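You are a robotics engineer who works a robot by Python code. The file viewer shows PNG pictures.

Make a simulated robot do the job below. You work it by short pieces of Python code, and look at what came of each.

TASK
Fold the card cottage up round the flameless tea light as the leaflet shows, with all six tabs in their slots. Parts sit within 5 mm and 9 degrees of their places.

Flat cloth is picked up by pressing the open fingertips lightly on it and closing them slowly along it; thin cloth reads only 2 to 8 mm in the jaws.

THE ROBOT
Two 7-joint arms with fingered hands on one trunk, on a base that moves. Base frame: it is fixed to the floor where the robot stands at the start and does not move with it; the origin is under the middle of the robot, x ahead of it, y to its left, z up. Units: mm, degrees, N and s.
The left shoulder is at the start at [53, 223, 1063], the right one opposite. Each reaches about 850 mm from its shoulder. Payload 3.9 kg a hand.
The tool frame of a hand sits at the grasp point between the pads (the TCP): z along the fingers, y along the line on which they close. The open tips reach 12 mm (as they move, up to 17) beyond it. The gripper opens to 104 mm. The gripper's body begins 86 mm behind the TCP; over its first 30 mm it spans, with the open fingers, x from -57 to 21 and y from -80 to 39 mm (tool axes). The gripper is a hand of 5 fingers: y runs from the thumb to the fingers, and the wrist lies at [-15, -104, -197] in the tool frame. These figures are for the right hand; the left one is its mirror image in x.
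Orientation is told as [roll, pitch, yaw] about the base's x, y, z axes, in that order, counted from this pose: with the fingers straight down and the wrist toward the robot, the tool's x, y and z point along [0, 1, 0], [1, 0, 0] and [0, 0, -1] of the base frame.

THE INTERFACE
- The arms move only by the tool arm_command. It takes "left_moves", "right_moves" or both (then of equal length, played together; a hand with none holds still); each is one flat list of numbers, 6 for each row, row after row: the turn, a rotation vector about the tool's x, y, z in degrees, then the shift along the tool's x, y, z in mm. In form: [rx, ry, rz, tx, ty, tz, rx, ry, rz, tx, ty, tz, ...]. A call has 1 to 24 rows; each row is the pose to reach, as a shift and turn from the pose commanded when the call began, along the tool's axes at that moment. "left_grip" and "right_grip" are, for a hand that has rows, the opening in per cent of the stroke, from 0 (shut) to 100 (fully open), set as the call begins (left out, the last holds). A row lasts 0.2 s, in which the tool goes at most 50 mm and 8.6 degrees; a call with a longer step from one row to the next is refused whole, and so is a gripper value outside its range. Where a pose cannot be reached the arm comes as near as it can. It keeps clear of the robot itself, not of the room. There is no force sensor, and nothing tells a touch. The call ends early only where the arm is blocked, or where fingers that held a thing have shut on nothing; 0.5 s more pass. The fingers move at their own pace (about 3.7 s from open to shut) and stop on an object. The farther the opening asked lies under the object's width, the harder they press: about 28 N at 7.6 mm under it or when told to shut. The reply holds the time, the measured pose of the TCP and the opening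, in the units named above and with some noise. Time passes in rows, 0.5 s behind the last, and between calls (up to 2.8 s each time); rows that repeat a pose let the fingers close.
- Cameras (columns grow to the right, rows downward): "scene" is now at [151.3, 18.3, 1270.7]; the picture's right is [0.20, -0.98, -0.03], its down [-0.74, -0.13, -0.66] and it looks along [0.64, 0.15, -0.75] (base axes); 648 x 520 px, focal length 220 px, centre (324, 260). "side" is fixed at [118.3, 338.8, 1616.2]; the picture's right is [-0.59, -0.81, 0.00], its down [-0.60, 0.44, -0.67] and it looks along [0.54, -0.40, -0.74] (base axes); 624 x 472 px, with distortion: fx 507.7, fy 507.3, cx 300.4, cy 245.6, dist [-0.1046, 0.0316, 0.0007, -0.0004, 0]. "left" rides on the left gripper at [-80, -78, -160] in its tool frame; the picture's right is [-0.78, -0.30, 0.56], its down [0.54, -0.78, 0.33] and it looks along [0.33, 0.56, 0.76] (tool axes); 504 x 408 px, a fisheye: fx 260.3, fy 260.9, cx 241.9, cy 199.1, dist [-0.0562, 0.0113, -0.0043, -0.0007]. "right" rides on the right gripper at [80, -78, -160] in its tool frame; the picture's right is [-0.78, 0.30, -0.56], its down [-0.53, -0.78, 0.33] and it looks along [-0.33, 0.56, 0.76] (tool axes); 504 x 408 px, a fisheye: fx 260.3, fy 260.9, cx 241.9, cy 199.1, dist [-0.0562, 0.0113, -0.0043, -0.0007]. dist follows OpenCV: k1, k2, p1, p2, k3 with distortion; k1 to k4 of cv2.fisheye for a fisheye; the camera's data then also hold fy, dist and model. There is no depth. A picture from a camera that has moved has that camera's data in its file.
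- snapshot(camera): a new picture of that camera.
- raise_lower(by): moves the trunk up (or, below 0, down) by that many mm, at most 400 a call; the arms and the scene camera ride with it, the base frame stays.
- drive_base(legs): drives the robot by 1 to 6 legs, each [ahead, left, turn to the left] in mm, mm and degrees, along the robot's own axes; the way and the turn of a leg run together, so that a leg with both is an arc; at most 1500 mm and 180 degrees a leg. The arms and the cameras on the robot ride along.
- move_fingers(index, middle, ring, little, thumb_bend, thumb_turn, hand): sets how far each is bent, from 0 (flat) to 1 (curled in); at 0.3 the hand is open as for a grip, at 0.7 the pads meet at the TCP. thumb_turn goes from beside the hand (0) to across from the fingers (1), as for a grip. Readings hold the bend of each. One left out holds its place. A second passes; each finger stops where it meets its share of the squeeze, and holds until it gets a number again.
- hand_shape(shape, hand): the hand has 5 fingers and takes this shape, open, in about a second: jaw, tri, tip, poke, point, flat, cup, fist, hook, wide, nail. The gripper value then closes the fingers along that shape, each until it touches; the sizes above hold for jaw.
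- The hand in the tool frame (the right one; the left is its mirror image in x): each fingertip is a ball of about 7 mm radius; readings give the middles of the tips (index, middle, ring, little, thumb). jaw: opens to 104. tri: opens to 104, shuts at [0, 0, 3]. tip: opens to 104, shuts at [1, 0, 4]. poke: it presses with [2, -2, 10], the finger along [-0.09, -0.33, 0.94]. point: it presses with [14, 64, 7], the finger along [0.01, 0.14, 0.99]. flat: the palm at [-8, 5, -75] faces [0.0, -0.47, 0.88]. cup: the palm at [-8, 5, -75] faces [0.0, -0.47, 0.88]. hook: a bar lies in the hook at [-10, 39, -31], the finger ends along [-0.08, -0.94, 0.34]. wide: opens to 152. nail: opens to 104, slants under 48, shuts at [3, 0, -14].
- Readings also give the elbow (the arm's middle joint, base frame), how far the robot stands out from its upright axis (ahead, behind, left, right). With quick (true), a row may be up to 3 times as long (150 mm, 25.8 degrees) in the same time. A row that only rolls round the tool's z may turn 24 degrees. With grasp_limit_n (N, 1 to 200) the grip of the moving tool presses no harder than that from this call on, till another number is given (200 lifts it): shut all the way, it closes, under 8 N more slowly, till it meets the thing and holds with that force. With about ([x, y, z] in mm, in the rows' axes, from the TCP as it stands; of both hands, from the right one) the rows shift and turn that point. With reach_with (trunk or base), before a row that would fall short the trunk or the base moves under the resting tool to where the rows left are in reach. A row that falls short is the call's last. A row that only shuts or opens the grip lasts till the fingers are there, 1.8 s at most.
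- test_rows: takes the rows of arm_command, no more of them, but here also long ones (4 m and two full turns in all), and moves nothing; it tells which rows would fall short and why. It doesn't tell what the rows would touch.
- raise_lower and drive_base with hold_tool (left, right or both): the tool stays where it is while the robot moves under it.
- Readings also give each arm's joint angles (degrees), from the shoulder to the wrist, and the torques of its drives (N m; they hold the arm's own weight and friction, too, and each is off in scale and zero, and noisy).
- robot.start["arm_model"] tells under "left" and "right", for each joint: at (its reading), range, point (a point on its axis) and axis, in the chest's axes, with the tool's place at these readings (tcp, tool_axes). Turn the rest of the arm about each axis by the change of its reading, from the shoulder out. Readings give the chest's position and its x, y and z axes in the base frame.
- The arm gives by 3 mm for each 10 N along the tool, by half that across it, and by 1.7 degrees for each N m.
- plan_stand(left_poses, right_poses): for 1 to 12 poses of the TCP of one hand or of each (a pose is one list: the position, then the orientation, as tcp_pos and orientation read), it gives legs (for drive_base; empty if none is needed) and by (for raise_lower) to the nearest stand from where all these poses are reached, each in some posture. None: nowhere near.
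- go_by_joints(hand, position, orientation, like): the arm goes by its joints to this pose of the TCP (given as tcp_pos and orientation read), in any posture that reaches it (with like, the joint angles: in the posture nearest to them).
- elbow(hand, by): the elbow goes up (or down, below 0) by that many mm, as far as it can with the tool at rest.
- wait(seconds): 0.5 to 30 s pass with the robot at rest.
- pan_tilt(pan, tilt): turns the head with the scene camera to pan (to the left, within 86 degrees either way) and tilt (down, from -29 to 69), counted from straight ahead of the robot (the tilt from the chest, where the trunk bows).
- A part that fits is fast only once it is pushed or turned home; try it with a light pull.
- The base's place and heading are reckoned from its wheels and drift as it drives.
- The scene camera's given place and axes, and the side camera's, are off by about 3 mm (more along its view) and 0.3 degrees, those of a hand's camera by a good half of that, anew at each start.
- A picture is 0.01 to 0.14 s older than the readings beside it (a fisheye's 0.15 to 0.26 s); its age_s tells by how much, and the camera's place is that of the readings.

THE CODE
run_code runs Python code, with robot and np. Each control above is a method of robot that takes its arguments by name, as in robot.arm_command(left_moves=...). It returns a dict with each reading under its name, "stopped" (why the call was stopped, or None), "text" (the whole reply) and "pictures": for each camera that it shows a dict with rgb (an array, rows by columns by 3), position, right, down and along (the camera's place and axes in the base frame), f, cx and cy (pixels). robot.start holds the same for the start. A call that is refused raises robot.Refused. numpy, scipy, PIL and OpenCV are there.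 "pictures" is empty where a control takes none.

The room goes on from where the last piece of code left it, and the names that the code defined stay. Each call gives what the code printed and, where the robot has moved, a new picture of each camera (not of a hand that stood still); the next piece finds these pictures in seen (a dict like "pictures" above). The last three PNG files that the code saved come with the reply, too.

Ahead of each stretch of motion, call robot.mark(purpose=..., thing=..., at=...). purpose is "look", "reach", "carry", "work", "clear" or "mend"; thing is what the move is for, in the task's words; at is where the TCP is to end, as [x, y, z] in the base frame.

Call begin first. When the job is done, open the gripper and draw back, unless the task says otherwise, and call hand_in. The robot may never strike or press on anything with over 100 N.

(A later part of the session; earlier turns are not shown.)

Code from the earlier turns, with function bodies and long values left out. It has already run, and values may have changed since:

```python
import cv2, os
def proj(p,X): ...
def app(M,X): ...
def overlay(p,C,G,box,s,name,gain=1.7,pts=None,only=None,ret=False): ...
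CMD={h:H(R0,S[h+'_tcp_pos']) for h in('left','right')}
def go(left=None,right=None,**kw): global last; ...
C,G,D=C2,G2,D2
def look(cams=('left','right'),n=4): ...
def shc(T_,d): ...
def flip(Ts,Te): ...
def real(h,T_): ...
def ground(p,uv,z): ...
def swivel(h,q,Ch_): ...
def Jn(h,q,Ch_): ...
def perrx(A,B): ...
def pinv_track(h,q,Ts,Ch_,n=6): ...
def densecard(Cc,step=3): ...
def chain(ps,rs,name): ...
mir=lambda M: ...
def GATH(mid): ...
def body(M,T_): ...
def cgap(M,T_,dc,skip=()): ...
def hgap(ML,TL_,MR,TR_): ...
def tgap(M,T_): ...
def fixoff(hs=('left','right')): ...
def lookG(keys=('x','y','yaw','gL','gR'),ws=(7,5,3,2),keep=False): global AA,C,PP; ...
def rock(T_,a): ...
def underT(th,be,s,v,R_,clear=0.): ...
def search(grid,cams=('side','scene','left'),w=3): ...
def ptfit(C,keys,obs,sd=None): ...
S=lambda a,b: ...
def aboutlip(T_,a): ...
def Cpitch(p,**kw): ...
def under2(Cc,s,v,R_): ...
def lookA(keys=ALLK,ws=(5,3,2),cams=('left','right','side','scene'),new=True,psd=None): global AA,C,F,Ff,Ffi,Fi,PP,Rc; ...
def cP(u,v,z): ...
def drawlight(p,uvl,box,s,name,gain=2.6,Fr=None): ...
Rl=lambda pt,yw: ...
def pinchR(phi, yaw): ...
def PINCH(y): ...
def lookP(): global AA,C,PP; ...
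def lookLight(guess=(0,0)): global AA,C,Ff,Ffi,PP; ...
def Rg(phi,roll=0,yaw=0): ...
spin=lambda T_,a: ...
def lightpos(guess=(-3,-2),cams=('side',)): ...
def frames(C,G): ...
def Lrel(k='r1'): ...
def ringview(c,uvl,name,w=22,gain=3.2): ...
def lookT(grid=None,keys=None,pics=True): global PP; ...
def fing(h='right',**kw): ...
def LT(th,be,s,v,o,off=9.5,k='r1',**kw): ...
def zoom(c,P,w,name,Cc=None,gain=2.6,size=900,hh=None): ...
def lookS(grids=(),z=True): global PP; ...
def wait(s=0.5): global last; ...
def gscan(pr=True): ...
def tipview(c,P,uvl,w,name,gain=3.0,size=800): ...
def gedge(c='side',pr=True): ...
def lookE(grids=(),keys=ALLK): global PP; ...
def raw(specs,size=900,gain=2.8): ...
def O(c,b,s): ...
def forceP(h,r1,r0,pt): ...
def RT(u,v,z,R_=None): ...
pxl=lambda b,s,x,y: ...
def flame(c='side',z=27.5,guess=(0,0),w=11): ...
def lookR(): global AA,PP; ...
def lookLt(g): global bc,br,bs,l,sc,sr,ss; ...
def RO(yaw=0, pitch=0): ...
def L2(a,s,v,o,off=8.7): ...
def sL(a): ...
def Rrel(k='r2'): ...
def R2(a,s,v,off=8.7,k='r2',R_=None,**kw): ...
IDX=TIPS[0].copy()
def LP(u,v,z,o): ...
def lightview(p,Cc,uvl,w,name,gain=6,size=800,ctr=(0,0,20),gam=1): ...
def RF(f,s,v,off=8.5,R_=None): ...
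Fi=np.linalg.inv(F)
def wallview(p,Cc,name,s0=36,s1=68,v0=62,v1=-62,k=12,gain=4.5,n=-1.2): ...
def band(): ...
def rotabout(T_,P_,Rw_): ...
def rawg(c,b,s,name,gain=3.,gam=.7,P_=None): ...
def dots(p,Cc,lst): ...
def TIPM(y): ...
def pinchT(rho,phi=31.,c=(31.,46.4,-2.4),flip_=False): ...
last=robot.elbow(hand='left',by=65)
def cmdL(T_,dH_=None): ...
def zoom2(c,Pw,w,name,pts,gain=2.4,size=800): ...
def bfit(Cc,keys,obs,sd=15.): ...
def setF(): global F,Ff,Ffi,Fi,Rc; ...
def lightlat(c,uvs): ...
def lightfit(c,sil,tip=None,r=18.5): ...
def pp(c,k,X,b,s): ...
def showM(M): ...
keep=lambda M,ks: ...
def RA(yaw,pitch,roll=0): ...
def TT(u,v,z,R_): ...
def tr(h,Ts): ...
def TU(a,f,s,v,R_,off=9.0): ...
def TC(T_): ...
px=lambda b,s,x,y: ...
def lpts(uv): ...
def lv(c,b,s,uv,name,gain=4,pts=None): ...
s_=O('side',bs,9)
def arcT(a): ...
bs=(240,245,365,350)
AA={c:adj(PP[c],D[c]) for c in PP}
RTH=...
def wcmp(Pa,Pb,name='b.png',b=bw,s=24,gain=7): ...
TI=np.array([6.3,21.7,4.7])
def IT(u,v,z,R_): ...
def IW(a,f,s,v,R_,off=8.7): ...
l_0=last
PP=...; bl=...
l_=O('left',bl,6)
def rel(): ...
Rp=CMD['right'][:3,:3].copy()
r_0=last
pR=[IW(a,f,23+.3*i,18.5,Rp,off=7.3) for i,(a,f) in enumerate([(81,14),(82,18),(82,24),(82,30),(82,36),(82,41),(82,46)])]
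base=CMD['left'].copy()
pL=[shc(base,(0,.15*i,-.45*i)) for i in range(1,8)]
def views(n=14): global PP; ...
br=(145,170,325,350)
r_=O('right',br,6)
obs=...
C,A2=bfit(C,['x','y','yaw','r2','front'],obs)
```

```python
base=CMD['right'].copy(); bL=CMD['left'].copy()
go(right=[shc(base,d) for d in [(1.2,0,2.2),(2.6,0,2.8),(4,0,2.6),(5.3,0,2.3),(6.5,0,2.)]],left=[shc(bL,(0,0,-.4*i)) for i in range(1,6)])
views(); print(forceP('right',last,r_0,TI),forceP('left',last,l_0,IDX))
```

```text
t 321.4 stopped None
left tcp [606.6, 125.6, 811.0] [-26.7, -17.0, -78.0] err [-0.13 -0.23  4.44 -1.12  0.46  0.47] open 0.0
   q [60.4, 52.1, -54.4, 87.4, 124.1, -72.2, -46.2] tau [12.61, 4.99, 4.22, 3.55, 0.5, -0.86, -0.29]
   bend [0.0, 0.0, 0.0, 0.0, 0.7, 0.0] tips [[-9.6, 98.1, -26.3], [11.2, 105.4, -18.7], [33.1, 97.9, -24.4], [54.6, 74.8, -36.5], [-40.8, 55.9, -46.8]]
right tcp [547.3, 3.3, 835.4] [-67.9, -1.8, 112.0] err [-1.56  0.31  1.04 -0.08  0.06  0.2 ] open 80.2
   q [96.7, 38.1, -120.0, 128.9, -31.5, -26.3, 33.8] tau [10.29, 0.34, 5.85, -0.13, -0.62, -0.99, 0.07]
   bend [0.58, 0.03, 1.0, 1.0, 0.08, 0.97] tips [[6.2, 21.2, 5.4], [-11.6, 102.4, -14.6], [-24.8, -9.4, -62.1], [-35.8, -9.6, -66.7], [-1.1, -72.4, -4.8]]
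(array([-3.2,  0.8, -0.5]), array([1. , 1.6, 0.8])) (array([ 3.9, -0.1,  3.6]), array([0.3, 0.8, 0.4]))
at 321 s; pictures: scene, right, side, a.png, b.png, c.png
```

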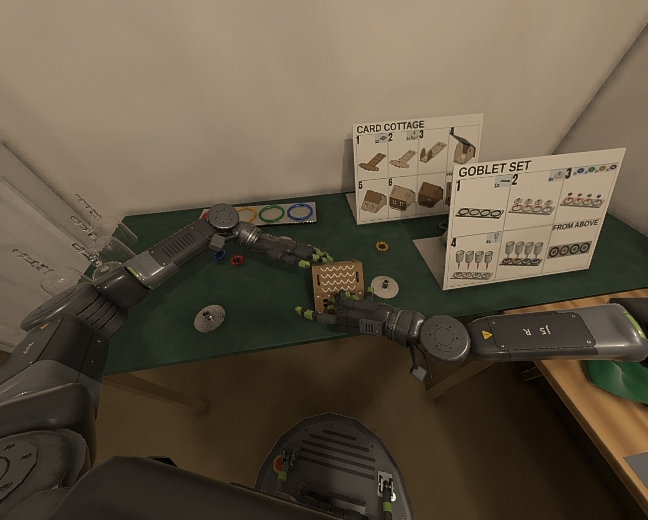

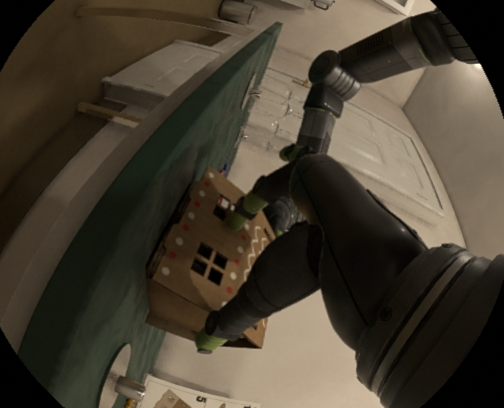

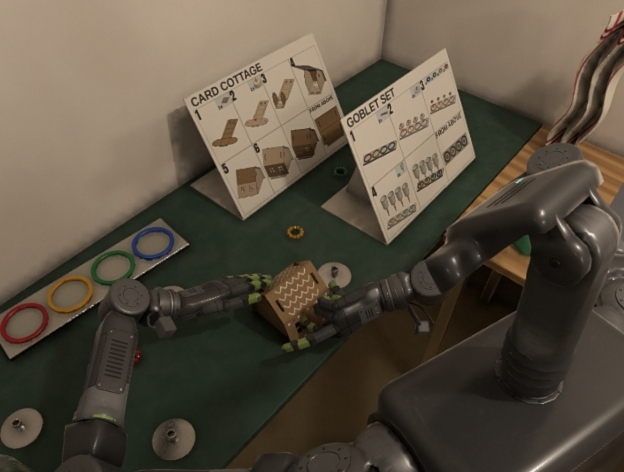

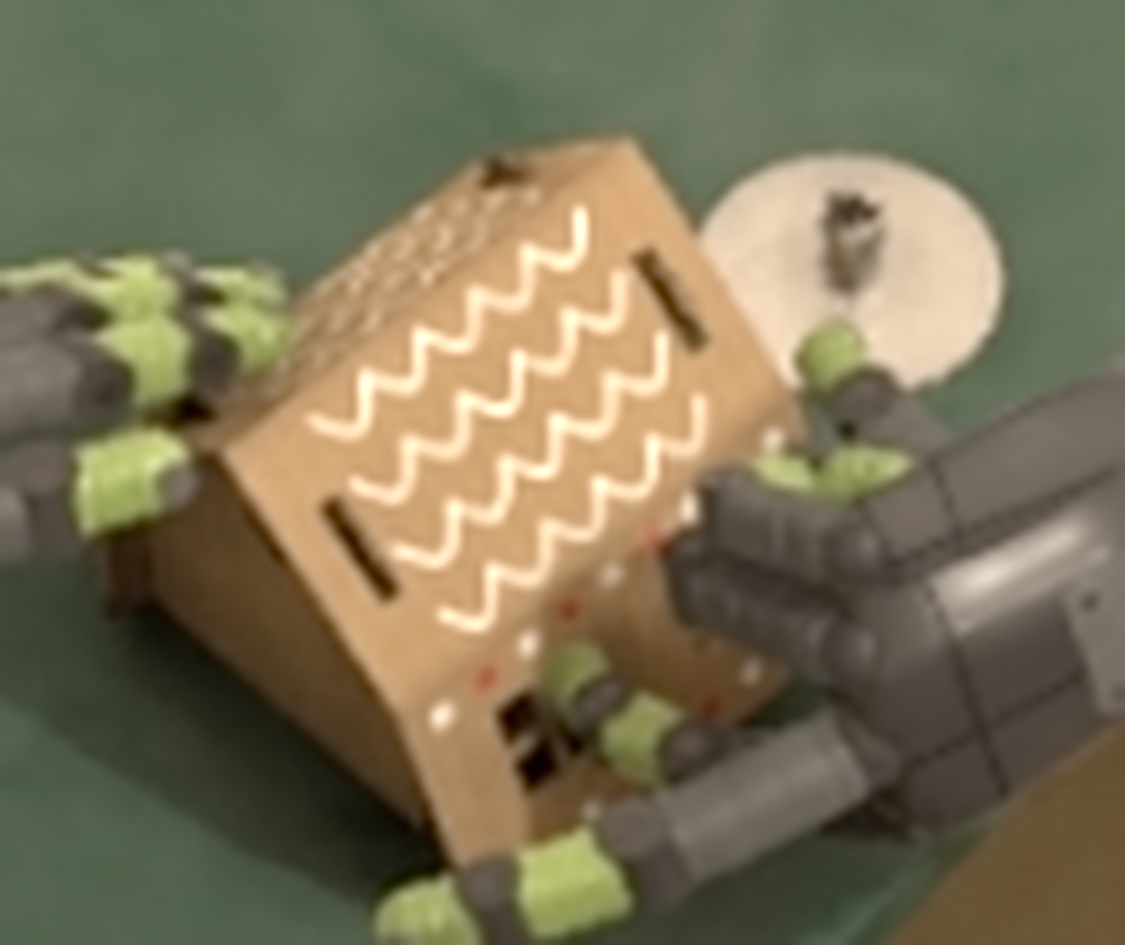

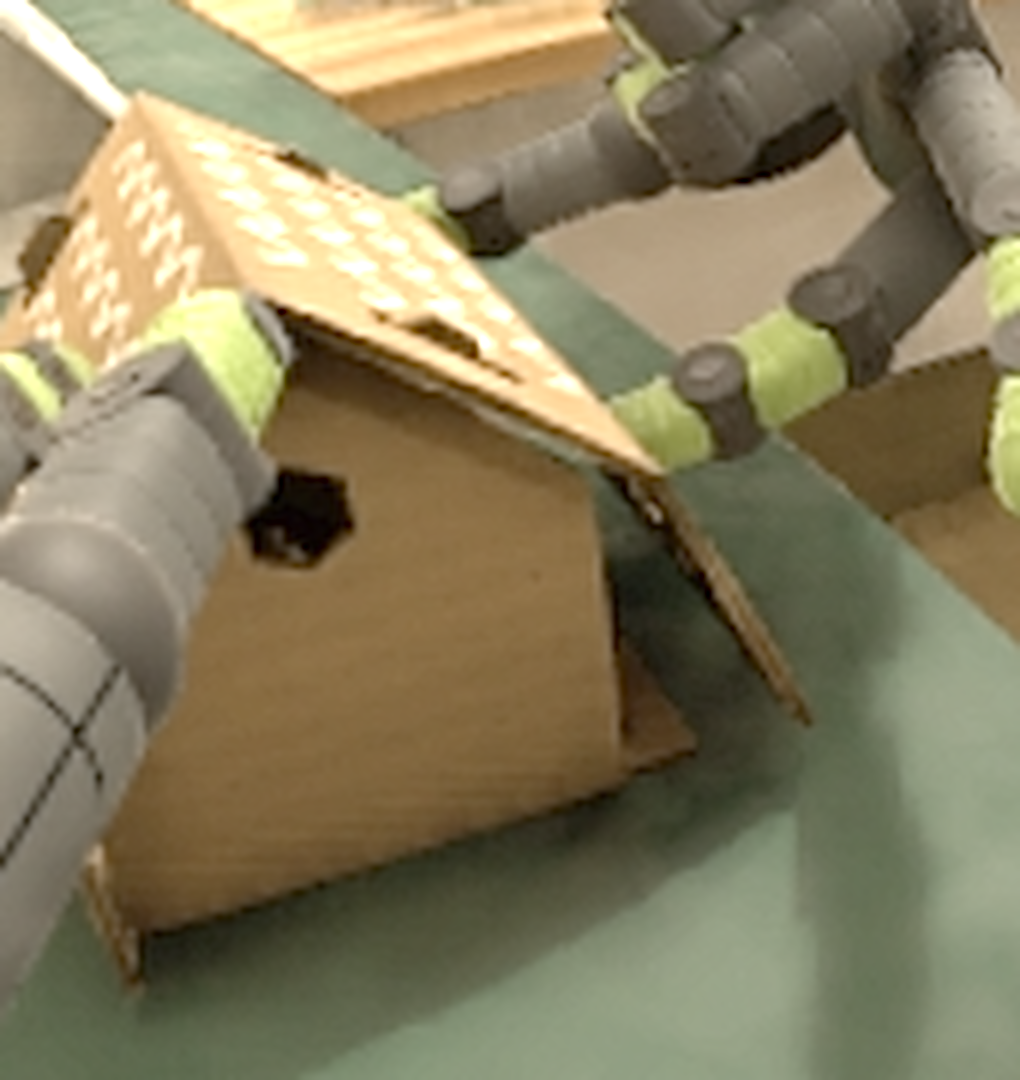

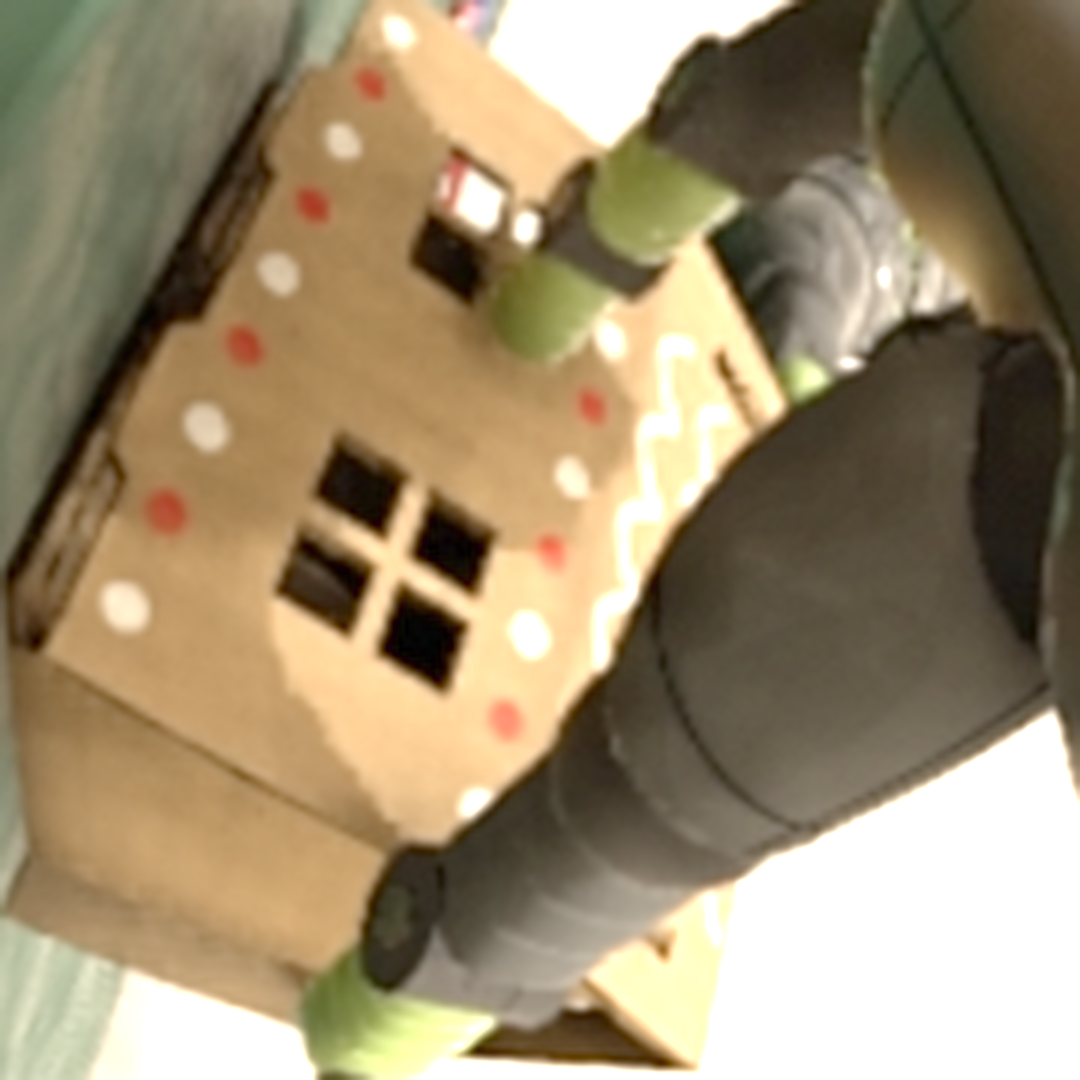

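```python
import copy
def track(obs,Pold,Pnew,w=4,s=4,rng=7):
    out=[]
    for c,k,X,uv in obs:
        up=lambda P,ctr,r:cv2.warpAffine(np.log(P[c]['rgb'].astype(np.float32)+12),np.array([[1/s,0,ctr[0]-r],[0,1/s,ctr[1]-r]]),(2*r*s+1,2*r*s+1),flags=cv2.INTER_CUBIC|cv2.WARP_INVERSE_MAP)
        m=cv2.matchTemplate(up(Pnew,uv,w+rng),up(Pold,uv,w),cv2.TM_CCOEFF_NORMED); _,v,_,l=cv2.minMaxLoc(m)
        if v>.8: out.append((c,k,X,uv+np.array(l)/s-rng))
    return out
obs=[s_('front',(6.7,v,-1.2),x,y) for v,x,y in [(48.3,442,715),(24.2,528,643),(0,611,573),(-48.3,772,438)]]
obs+=[s_('r2',(0,-57.5,-1.2),631,132),s_('r2',(0,57.5,-1.2),221,450),s_('back',(0,57.5,0),110,622),s_('front',(52.8,-24.2,-1.2),750,671)]
obs+=[l_('floor',(-56.5,44.2,1.2),697,748),l_('gL',(59,42.6,-1.2),585,476),l_('back',(0,57.5,0),133,993),l_('r2',(0,-57.5,-1.2),136,89),l_('gL',(65.3,0,-1.2),298,517),l_('front',(58.6,57.5,0),810,722)]
obs+=[r_('front',(52.8,v,-1.2),x,y) for v,x,y in [(48.3,398,32),(24.2,343,141),(0,279,273),(-24.2,207,426),(-48.3,126,607)]]
obs+=[r_('front',(6.7,v,-1.2),x,y) for v,x,y in [(24.2,610,339),(0,573,477),(-24.2,529,634)]]
obs+=[r_('floor',(-56.5,44.2,0),277,86),r_('back',(0,-57.5,0),3,915),r_('floor',(-56.5,-44.2,0),8,580),r_('r2',(0,-57.5,-1.2),697,1068)]
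C,A2=bfit(C,['x','y','yaw','r2','front'],obs); setF(); AA.update(A2); rel()
print('tab tip',app(Fi,app(frames(C,G)['front'],[61.3,0,0])).round(1))
OBS0=list(obs); PP0=dict(PP)
def upd(keys=('x','y','yaw','r2','front'),show_=True):
    global C,PP
    PP=look(('left','right','side'),14)
    o=track(OBS0,PP0,PP)
    import io,contextlib
    for it in range(3):
        with contextlib.redirect_stdout(io.StringIO()): C2,A2=bfit(C,list(keys),o)
        Fr=frames(C2,G); e=np.array([np.linalg.norm(proj(A2[c],app(Fr[k],X))-uv) for c,k,X,uv in o])
        if e.max()<2.2: break
        o=[x for x,ee in zip(o,e) if ee<e.max()]
    C=C2; setF(); AA.update(A2); print(len(o),'pts, max',e.max().round(1),{k:round(float(C[k]),1) for k in keys}); rel()
    print('tab tip',app(Fi,app(frames(C,G)['front'],[61.3,0,0])).round(1),'F R',forceP('right',last,r_0,TI)[0],'L',forceP('left',last,l_0,IDX)[0])
    if show_: rawg('left',bl,6,'b.png',gain=2.4,gam=.65); rawg('right',(135,165,320,350),6,'c.png',gain=3,gam=.65)
```

```text
{'x': 600.1, 'y': 15.7, 'yaw': 9.0, 'r2': 85.6, 'front': 25.6} [-0.2 -0.5 -0.2 -0.4 -0.1 -0.3 -0.1 -0.3  0.   0.6  0.2  0.3  0.1  0.4  0.1 -0.1 -0.1 -0.5  0.9 -0.1  0.  -0.6 -0.3  0.1 -0.1  0.7 -0.4  0.3  0.2  0.2  0.3
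  0.3  0.4  0.1  0.3  0.3  0.3 -0.2 -0.3  0.4 -0.3  0.3 -0.2  0.2 -1.2 -0.9  0.4 -0.1 -0.3 -0.8  0.4  0.2]
R idx on wall [21.7 18.3 -4.3] card [-60.1  18.3  45.8] cmd [-55.5  17.3  41.9]
L tips in r1 [[28.9, 20.1, -5.6], [8.4, 9.2, -7.5], [-11.7, 16.2, -18.2], [57.1, 68.9, -3.6]]
tab tip [-72.3   0.    7.9]
at 321 s; pictures: none, as the robot has not moved
```

```python
base=CMD['right'].copy(); bL=CMD['left'].copy()
go(right=[shc(base,(1.17*i,0.2*i,0)) for i in range(1,4)],left=[shc(bL,(-.3*i,0,-.1*i)) for i in range(1,4)])
upd()
```

```text
t 322.5 stopped None
left tcp [607.2, 124.9, 812.3] [-26.5, -16.8, -77.6] err [ 1.36 -0.79  6.04 -0.88  0.3   0.93] open 95.9
   q [60.5, 52.1, -54.4, 87.5, 123.9, -71.9, -45.9] tau [12.04, 4.23, 2.95, 4.3, 0.18, -1.29, -0.39]
   bend [0.0, 0.0, 0.0, 0.0, 0.7, 0.0] tips [[-10.9, 97.3, -25.9], [11.2, 105.4, -18.7], [33.1, 97.9, -24.4], [54.6, 74.8, -36.5], [-40.8, 55.9, -46.8]]
right tcp [549.9, 3.6, 833.7] [-67.9, -1.8, 112.0] err [-2.33 -0.53 -0.66 -0.08  0.06  0.2 ] open 80.0
   q [96.4, 37.9, -119.7, 128.3, -31.6, -25.9, 33.9] tau [11.02, -0.14, 6.34, -0.41, -0.68, -1.25, 0.01]
   bend [0.58, 0.03, 1.0, 1.0, 0.08, 0.97] tips [[6.2, 21.2, 5.4], [-11.6, 102.4, -14.6], [-24.8, -9.4, -62.1], [-35.8, -9.6, -66.7], [-1.1, -72.4, -4.8]]
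24 pts, max 1.7 {'x': 600.4, 'y': 16.2, 'yaw': 9.4, 'r2': 87.7, 'front': 26.1}
R idx on wall [21.4 18.4 -4.6] card [-57.9  18.4  43.9] cmd [-52.2  17.8  41.9]
L tips in r1 [[29.5, 19.9, -6.1], [8.0, 8.2, -8.9], [-12.1, 15.2, -19.6], [56.7, 67.9, -5.2]]
tab tip [-68.2   0.    5. ] F R [-4.8  0.2 -0.9] L [5.8 1.3 5.8]
at 322 s; pictures: scene, left, side, b.png, c.png
```

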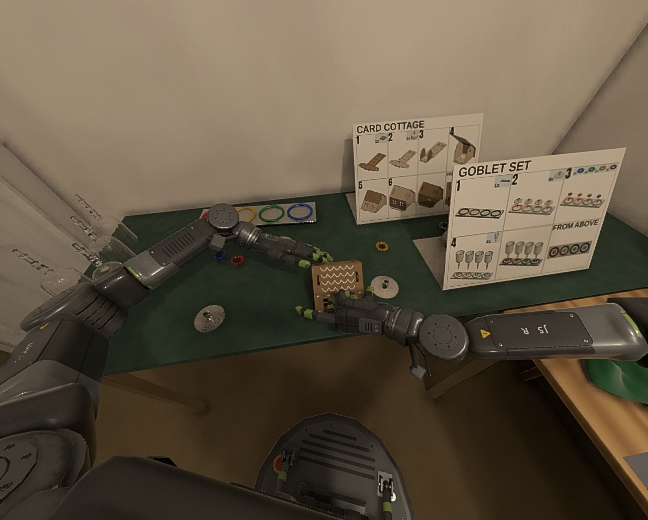

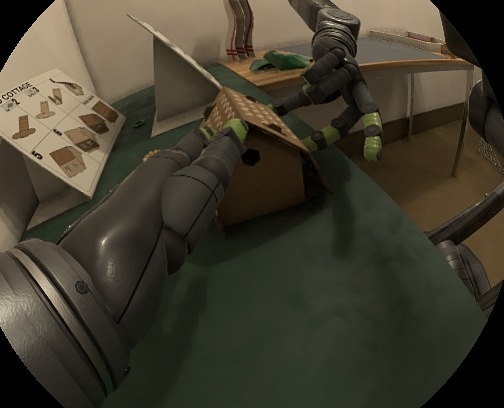

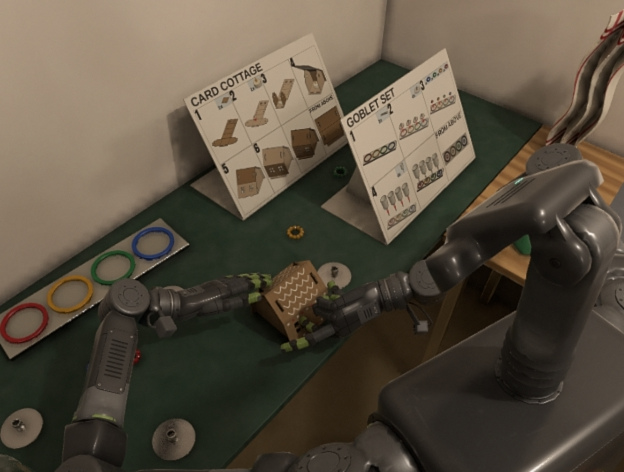

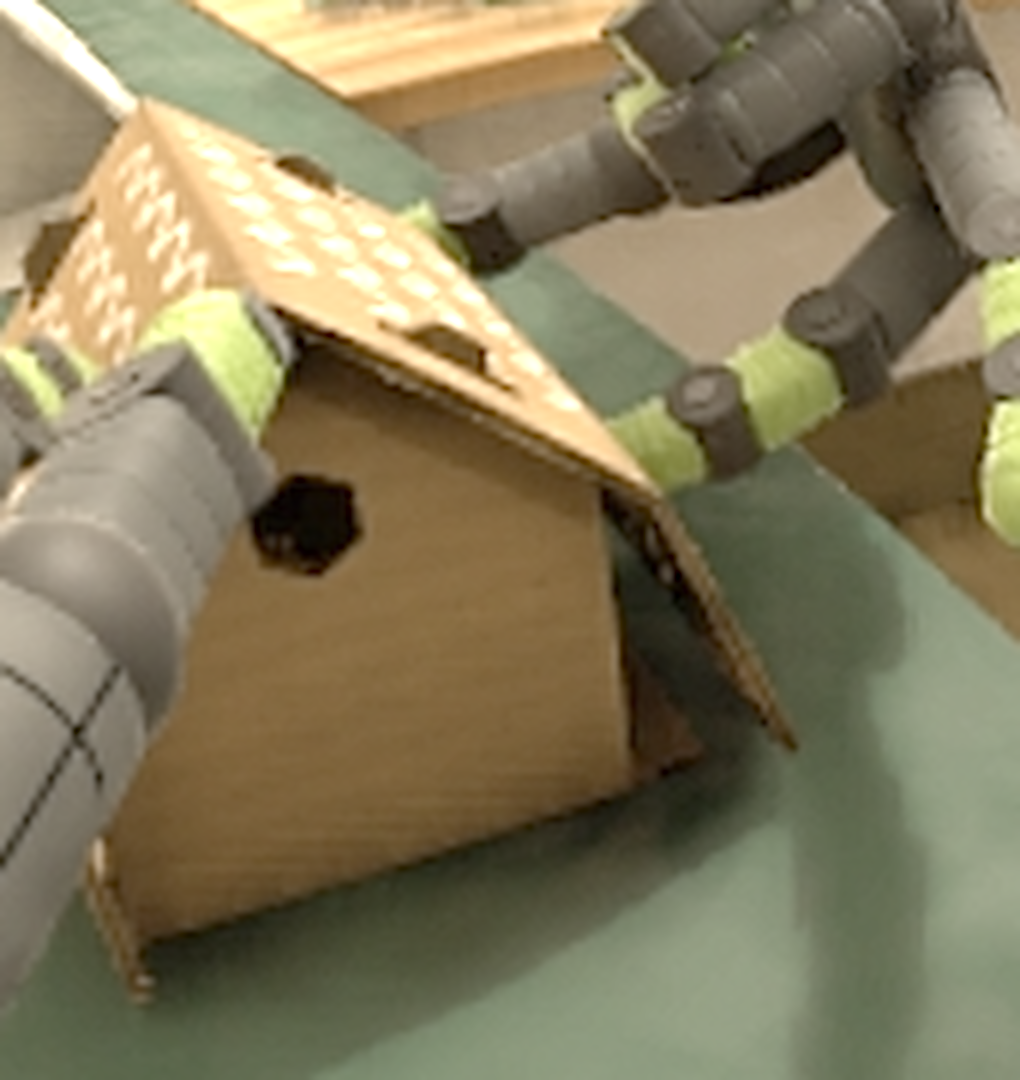

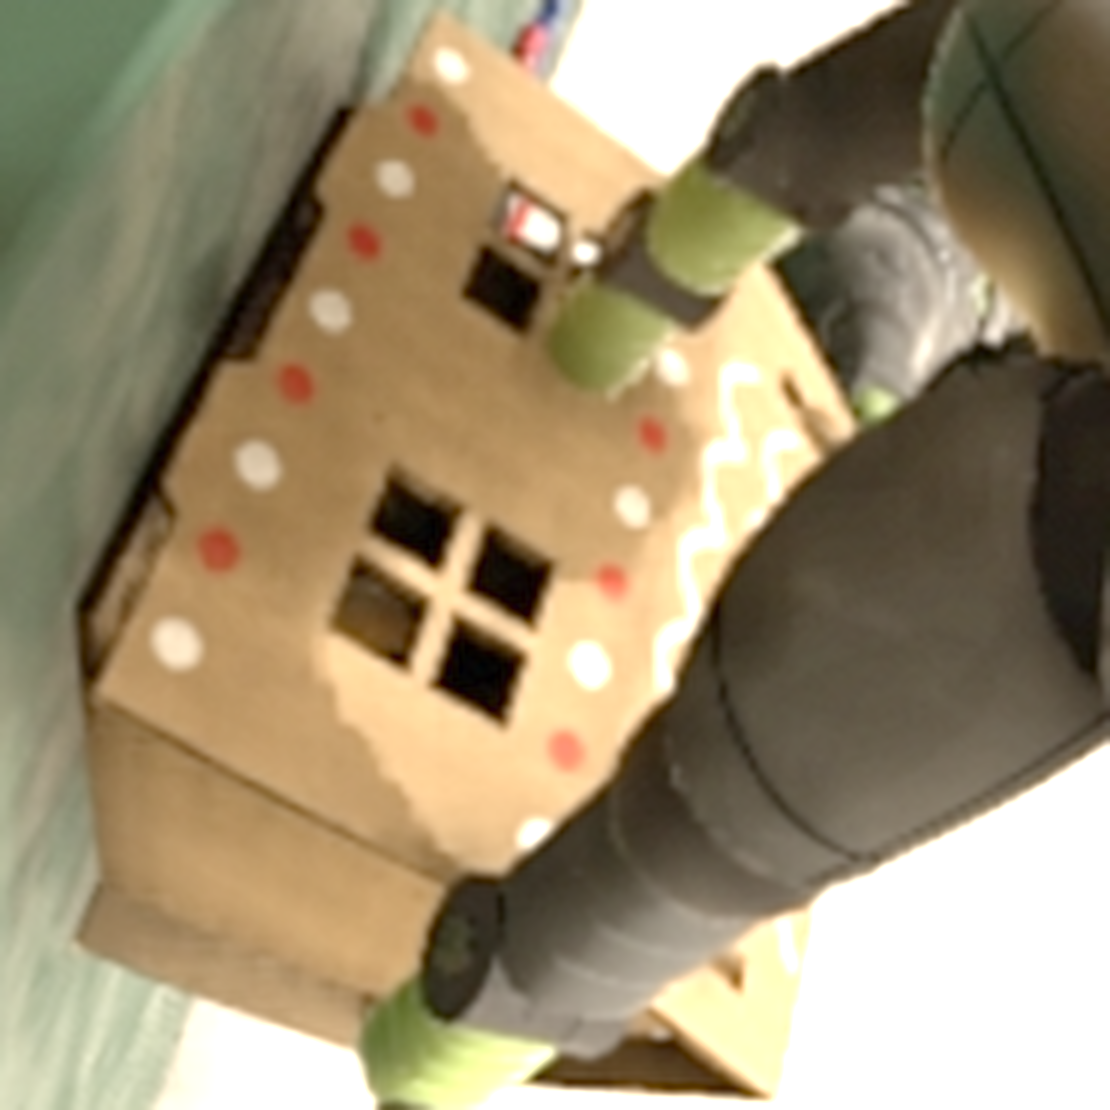

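```python
base=CMD['right'].copy(); bL=CMD['left'].copy()
go(right=[shc(base,d) for d in [(-1.5,0,2),(-3.2,0,3.7),(-5.2,0,5),(-7.5,0,6),(-10,0,6.3)]],left=[shc(bL,d) for d in [(.3,0,.7),(.6,0,1.5),(.9,0,2.3),(1.2,0,3),(1.5,0,3.6)]])
upd()
```

```text
t 323.9 stopped None
left tcp [607.7, 123.3, 814.9] [-26.4, -16.7, -78.0] err [ 0.38 -2.64  5.04 -0.76  0.23  0.56] open 0.0
   q [61.0, 52.1, -54.3, 87.7, 123.8, -72.4, -45.5] tau [13.32, 4.21, 4.11, 3.12, 0.43, -0.82, -0.31]
   bend [0.02, 0.0, 0.0, 0.0, 0.7, 0.0] tips [[-14.1, 93.8, -22.3], [11.2, 105.4, -18.7], [33.1, 97.9, -24.4], [54.6, 74.8, -36.5], [-40.8, 55.9, -46.8]]
right tcp [541.5, 3.7, 840.8] [-67.9, -1.8, 111.7] err [-0.87  1.2   0.14 -0.08  0.06 -0.1 ] open 80.9
   q [97.9, 38.3, -120.6, 130.8, -29.9, -27.6, 32.8] tau [11.1, -0.59, 6.27, 0.88, -0.81, -0.9, 0.04]
   bend [0.57, 0.03, 1.0, 1.0, 0.08, 0.97] tips [[6.2, 22.5, 5.1], [-11.6, 102.4, -14.6], [-24.8, -9.4, -62.1], [-35.8, -9.6, -66.7], [-1.1, -72.4, -4.8]]
21 pts, max 1.8 {'x': 597.9, 'y': 16.4, 'yaw': 10.5, 'r2': 84.1, 'front': 20.9}
R idx on wall [20.4 19.2 -4.3] card [-62.4  19.2  49.6] cmd [-59.5  18.3  48.2]
L tips in r1 [[29.0, 21.4, -4.4], [6.5, 6.6, -12.3], [-13.6, 12.9, -23.4], [54.1, 67.1, -9.4]]
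tab tip [-79.2   0.   12.1] F R [-1.9  0.7 -2.5] L [3.7 0.1 3.9]
at 324 s; pictures: scene, right, left, side, b.png, c.png
```

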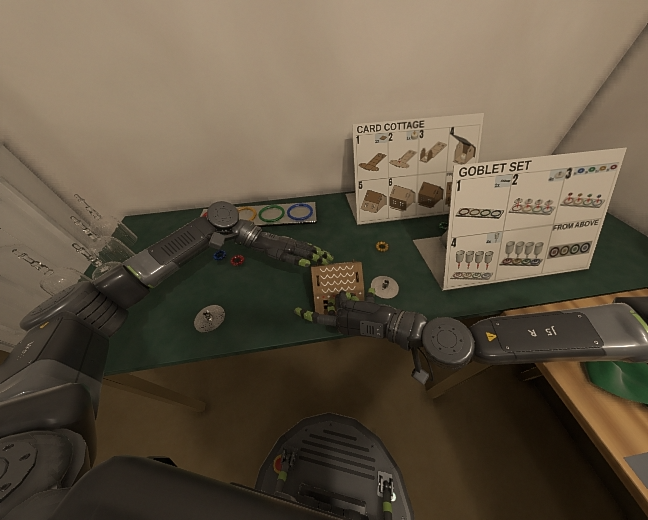

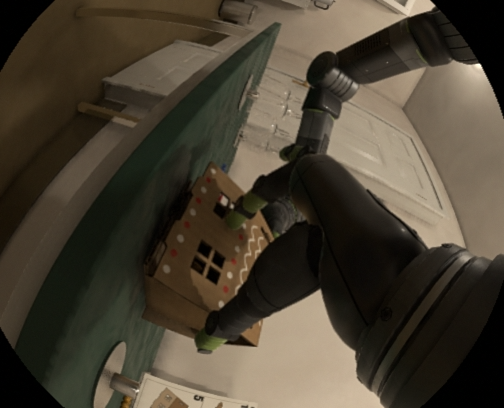

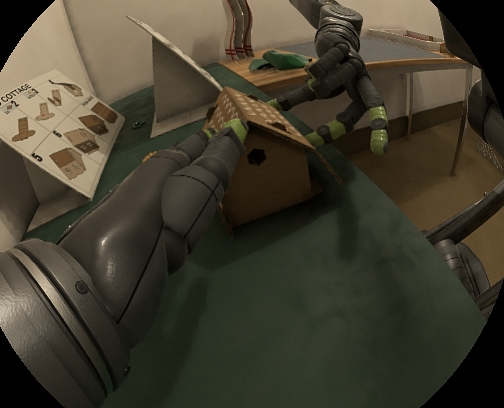

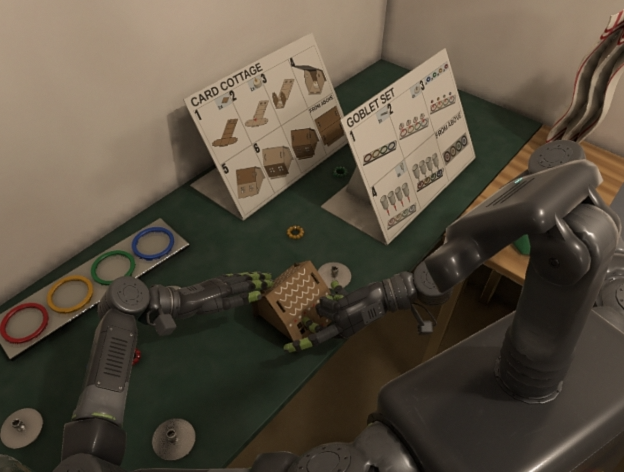

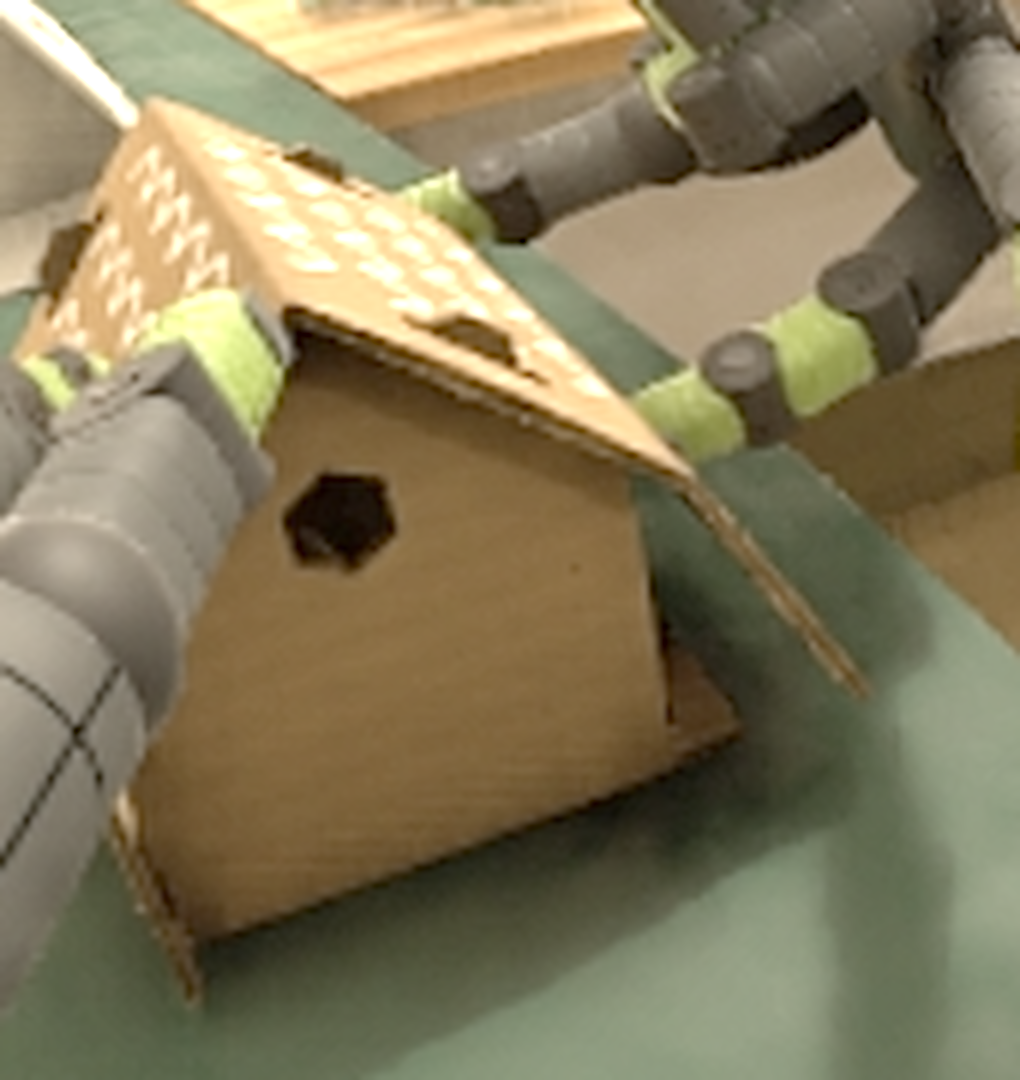

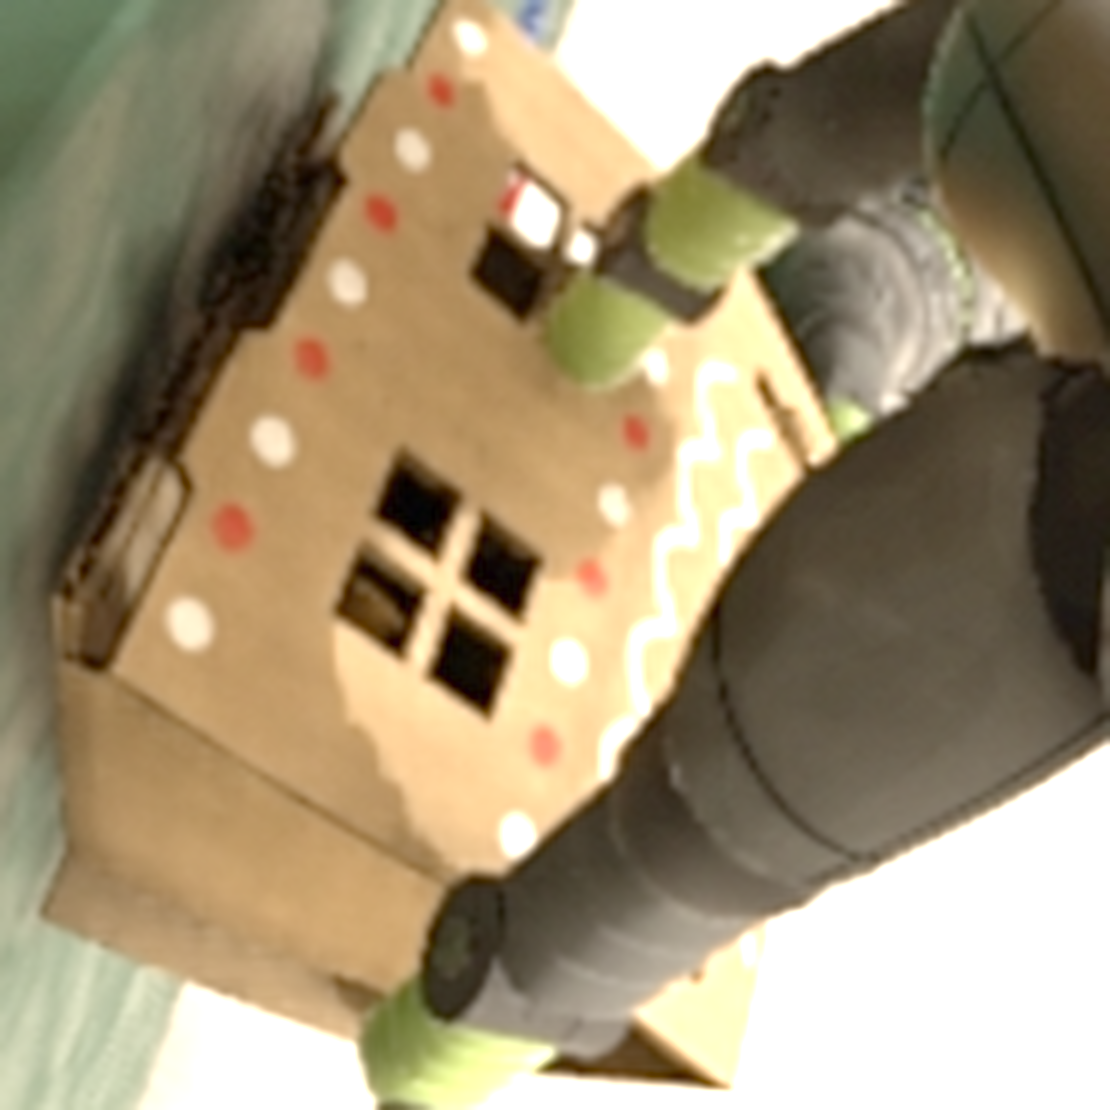

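```python
brr=(135,165,320,350); r_=O('right',brr,6)
o=[x for x in track(OBS0,PP0,PP) if x[0]=='side']
o+=[l_('floor',(-56.5,44.2,1.2),744,727),l_('gL',(59,42.6,-1.2),626,468),l_('back',(0,57.5,0),195,1008),l_('r2',(0,-57.5,-1.2),150,96),l_('gL',(65.3,0,-1.2),339,522),l_('front',(58.6,57.5,0),868,696)]
o+=[r_('front',(52.8,v,-1.2),x,y) for v,x,y in [(48.3,471,37),(24.2,413,149),(0,347,283),(-24.2,273,440),(-48.3,190,624)]]
o+=[r_('front',(6.7,v,-1.2),x,y) for v,x,y in [(0,615,503),(-24.2,569,660),(-48.3,517,834)]]
o+=[r_('floor',(-56.5,44.2,0),333,98),r_('back',(0,-57.5,0),42,912),r_('floor',(-56.5,-44.2,0),58,600),r_('r2',(0,-57.5,-1.2),735,1088)]
C['onlip']=1;C['pitch']=2.
C,A2=bfit(C,['x','y','yaw','r2','front','pitch'],o); setF(); AA.update(A2); rel()
overlay(AA['left'],C,G,bl,6,'b.png',2.4)
```

```text
{'x': 593.5, 'y': 15.9, 'yaw': 10.1, 'r2': 87.2, 'front': 19.4, 'pitch': 2.2} [-0.1 -0.5 -0.1 -0.3 -0.1  0.  -0.2  0.2  0.   0.8  0.2  0.3  0.1  0.  -0.2 -0.6 -0.5  0.3  0.7 -0.  -0.  -1.2 -0.7  0.   0.5  0.9 -0.2 -0.2 -0.2  0.1  0.1
  0.2  0.3  0.2  0.2  0.3  0.2 -0.  -0.2  0.1 -0.2  0.1 -0.1  0.2 -0.6 -1.   0.4  0.8  0.4 -1.  -0.4  0. ]
R idx on wall [20.6 19.  -4.8] card [-58.4  19.   50.7] cmd [-55.2  17.7  48.2]
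L tips in r1 [[30.2, 20.6, -4.4], [8.0, 6.0, -13.2], [-11.7, 12.5, -24.9], [55.7, 66.3, -8.3]]
at 324 s; pictures: b.png
```

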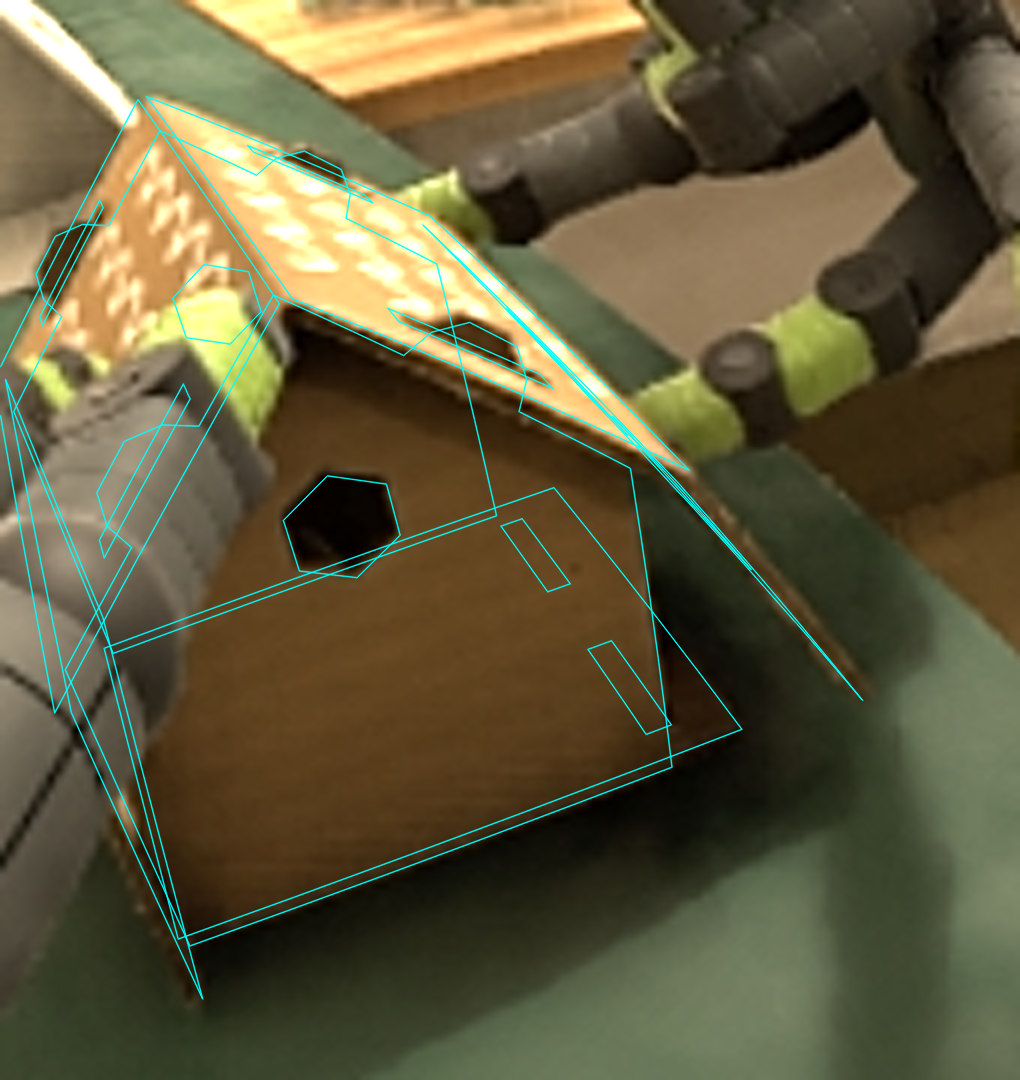

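```python
C['x']+=0; C['pitch']=0.; C['onlip']=0; setF()
base=CMD['right'].copy(); bL=CMD['left'].copy()
pR=[shc(base,d) for d in [(-.8,0,-1.3),(-2,0,-2.5),(-3.5,0,-3.2),(-5.5,0,-2.8),(-8,0,-1.5)]]+[IW(87,16,s,18.5,Rp,off=o_) for s,o_ in [(22,10.5),(29,12),(38,12),(45,11),(47,9)]]
pL=[shc(bL,d) for d in [(0,0,.7),(0,0,1.5),(0,0,2.3),(0,0,3),(0,0,3.6)]]
print([app(Fi@T_,TI).round(1).tolist() for T_ in pR],tgap(RTH,IW(87,45,47,18.5,Rp)))
go(right=pR,left=pL)
C['front']=16; views()
```

```text
[[-56.0, 17.7, 46.9], [-57.2, 17.7, 45.7], [-58.7, 17.7, 45.0], [-60.7, 17.7, 45.4], [-63.2, 17.7, 46.7], [-64.2, 18.5, 46.4], [-69.1, 18.5, 41.2], [-73.9, 18.5, 33.6], [-76.8, 18.5, 27.2], [-76.2, 18.5, 24.4]] (6, 'idx0', 60, 'thumb0')
t 326.8 stopped None
left tcp [606.1, 125.1, 816.2] [-26.1, -16.0, -78.8] err [-1.22 -0.84  2.74 -0.02  0.09 -0.16] open 0.0
   q [61.5, 51.7, -54.6, 87.5, 123.3, -73.2, -45.4] tau [15.56, 4.66, 6.39, 2.3, 1.06, 0.21, -0.14]
   bend [0.0, 0.0, 0.0, 0.0, 0.7, 0.0] tips [[-12.8, 96.1, -24.8], [11.2, 105.4, -18.7], [33.1, 97.9, -24.4], [54.6, 74.8, -36.5], [-40.8, 55.9, -46.8]]
right tcp [520.2, -0.3, 826.3] [-69.1, -2.5, 111.8] err [-1.33  0.09  9.43  1.01 -0.79 -0.04] open 79.7
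   q [92.9, 39.5, -121.3, 132.3, -36.0, -30.4, 32.6] tau [4.12, 0.49, -0.49, -0.6, 0.9, 0.74, 0.52]
   bend [0.58, 0.03, 1.0, 1.0, 0.08, 0.97] tips [[2.8, 21.7, 5.4], [-11.6, 102.4, -14.6], [-24.8, -9.4, -62.1], [-35.8, -9.6, -66.7], [-1.1, -72.4, -4.8]]
at 327 s; pictures: scene, right, side, a.png, b.png, c.png
```

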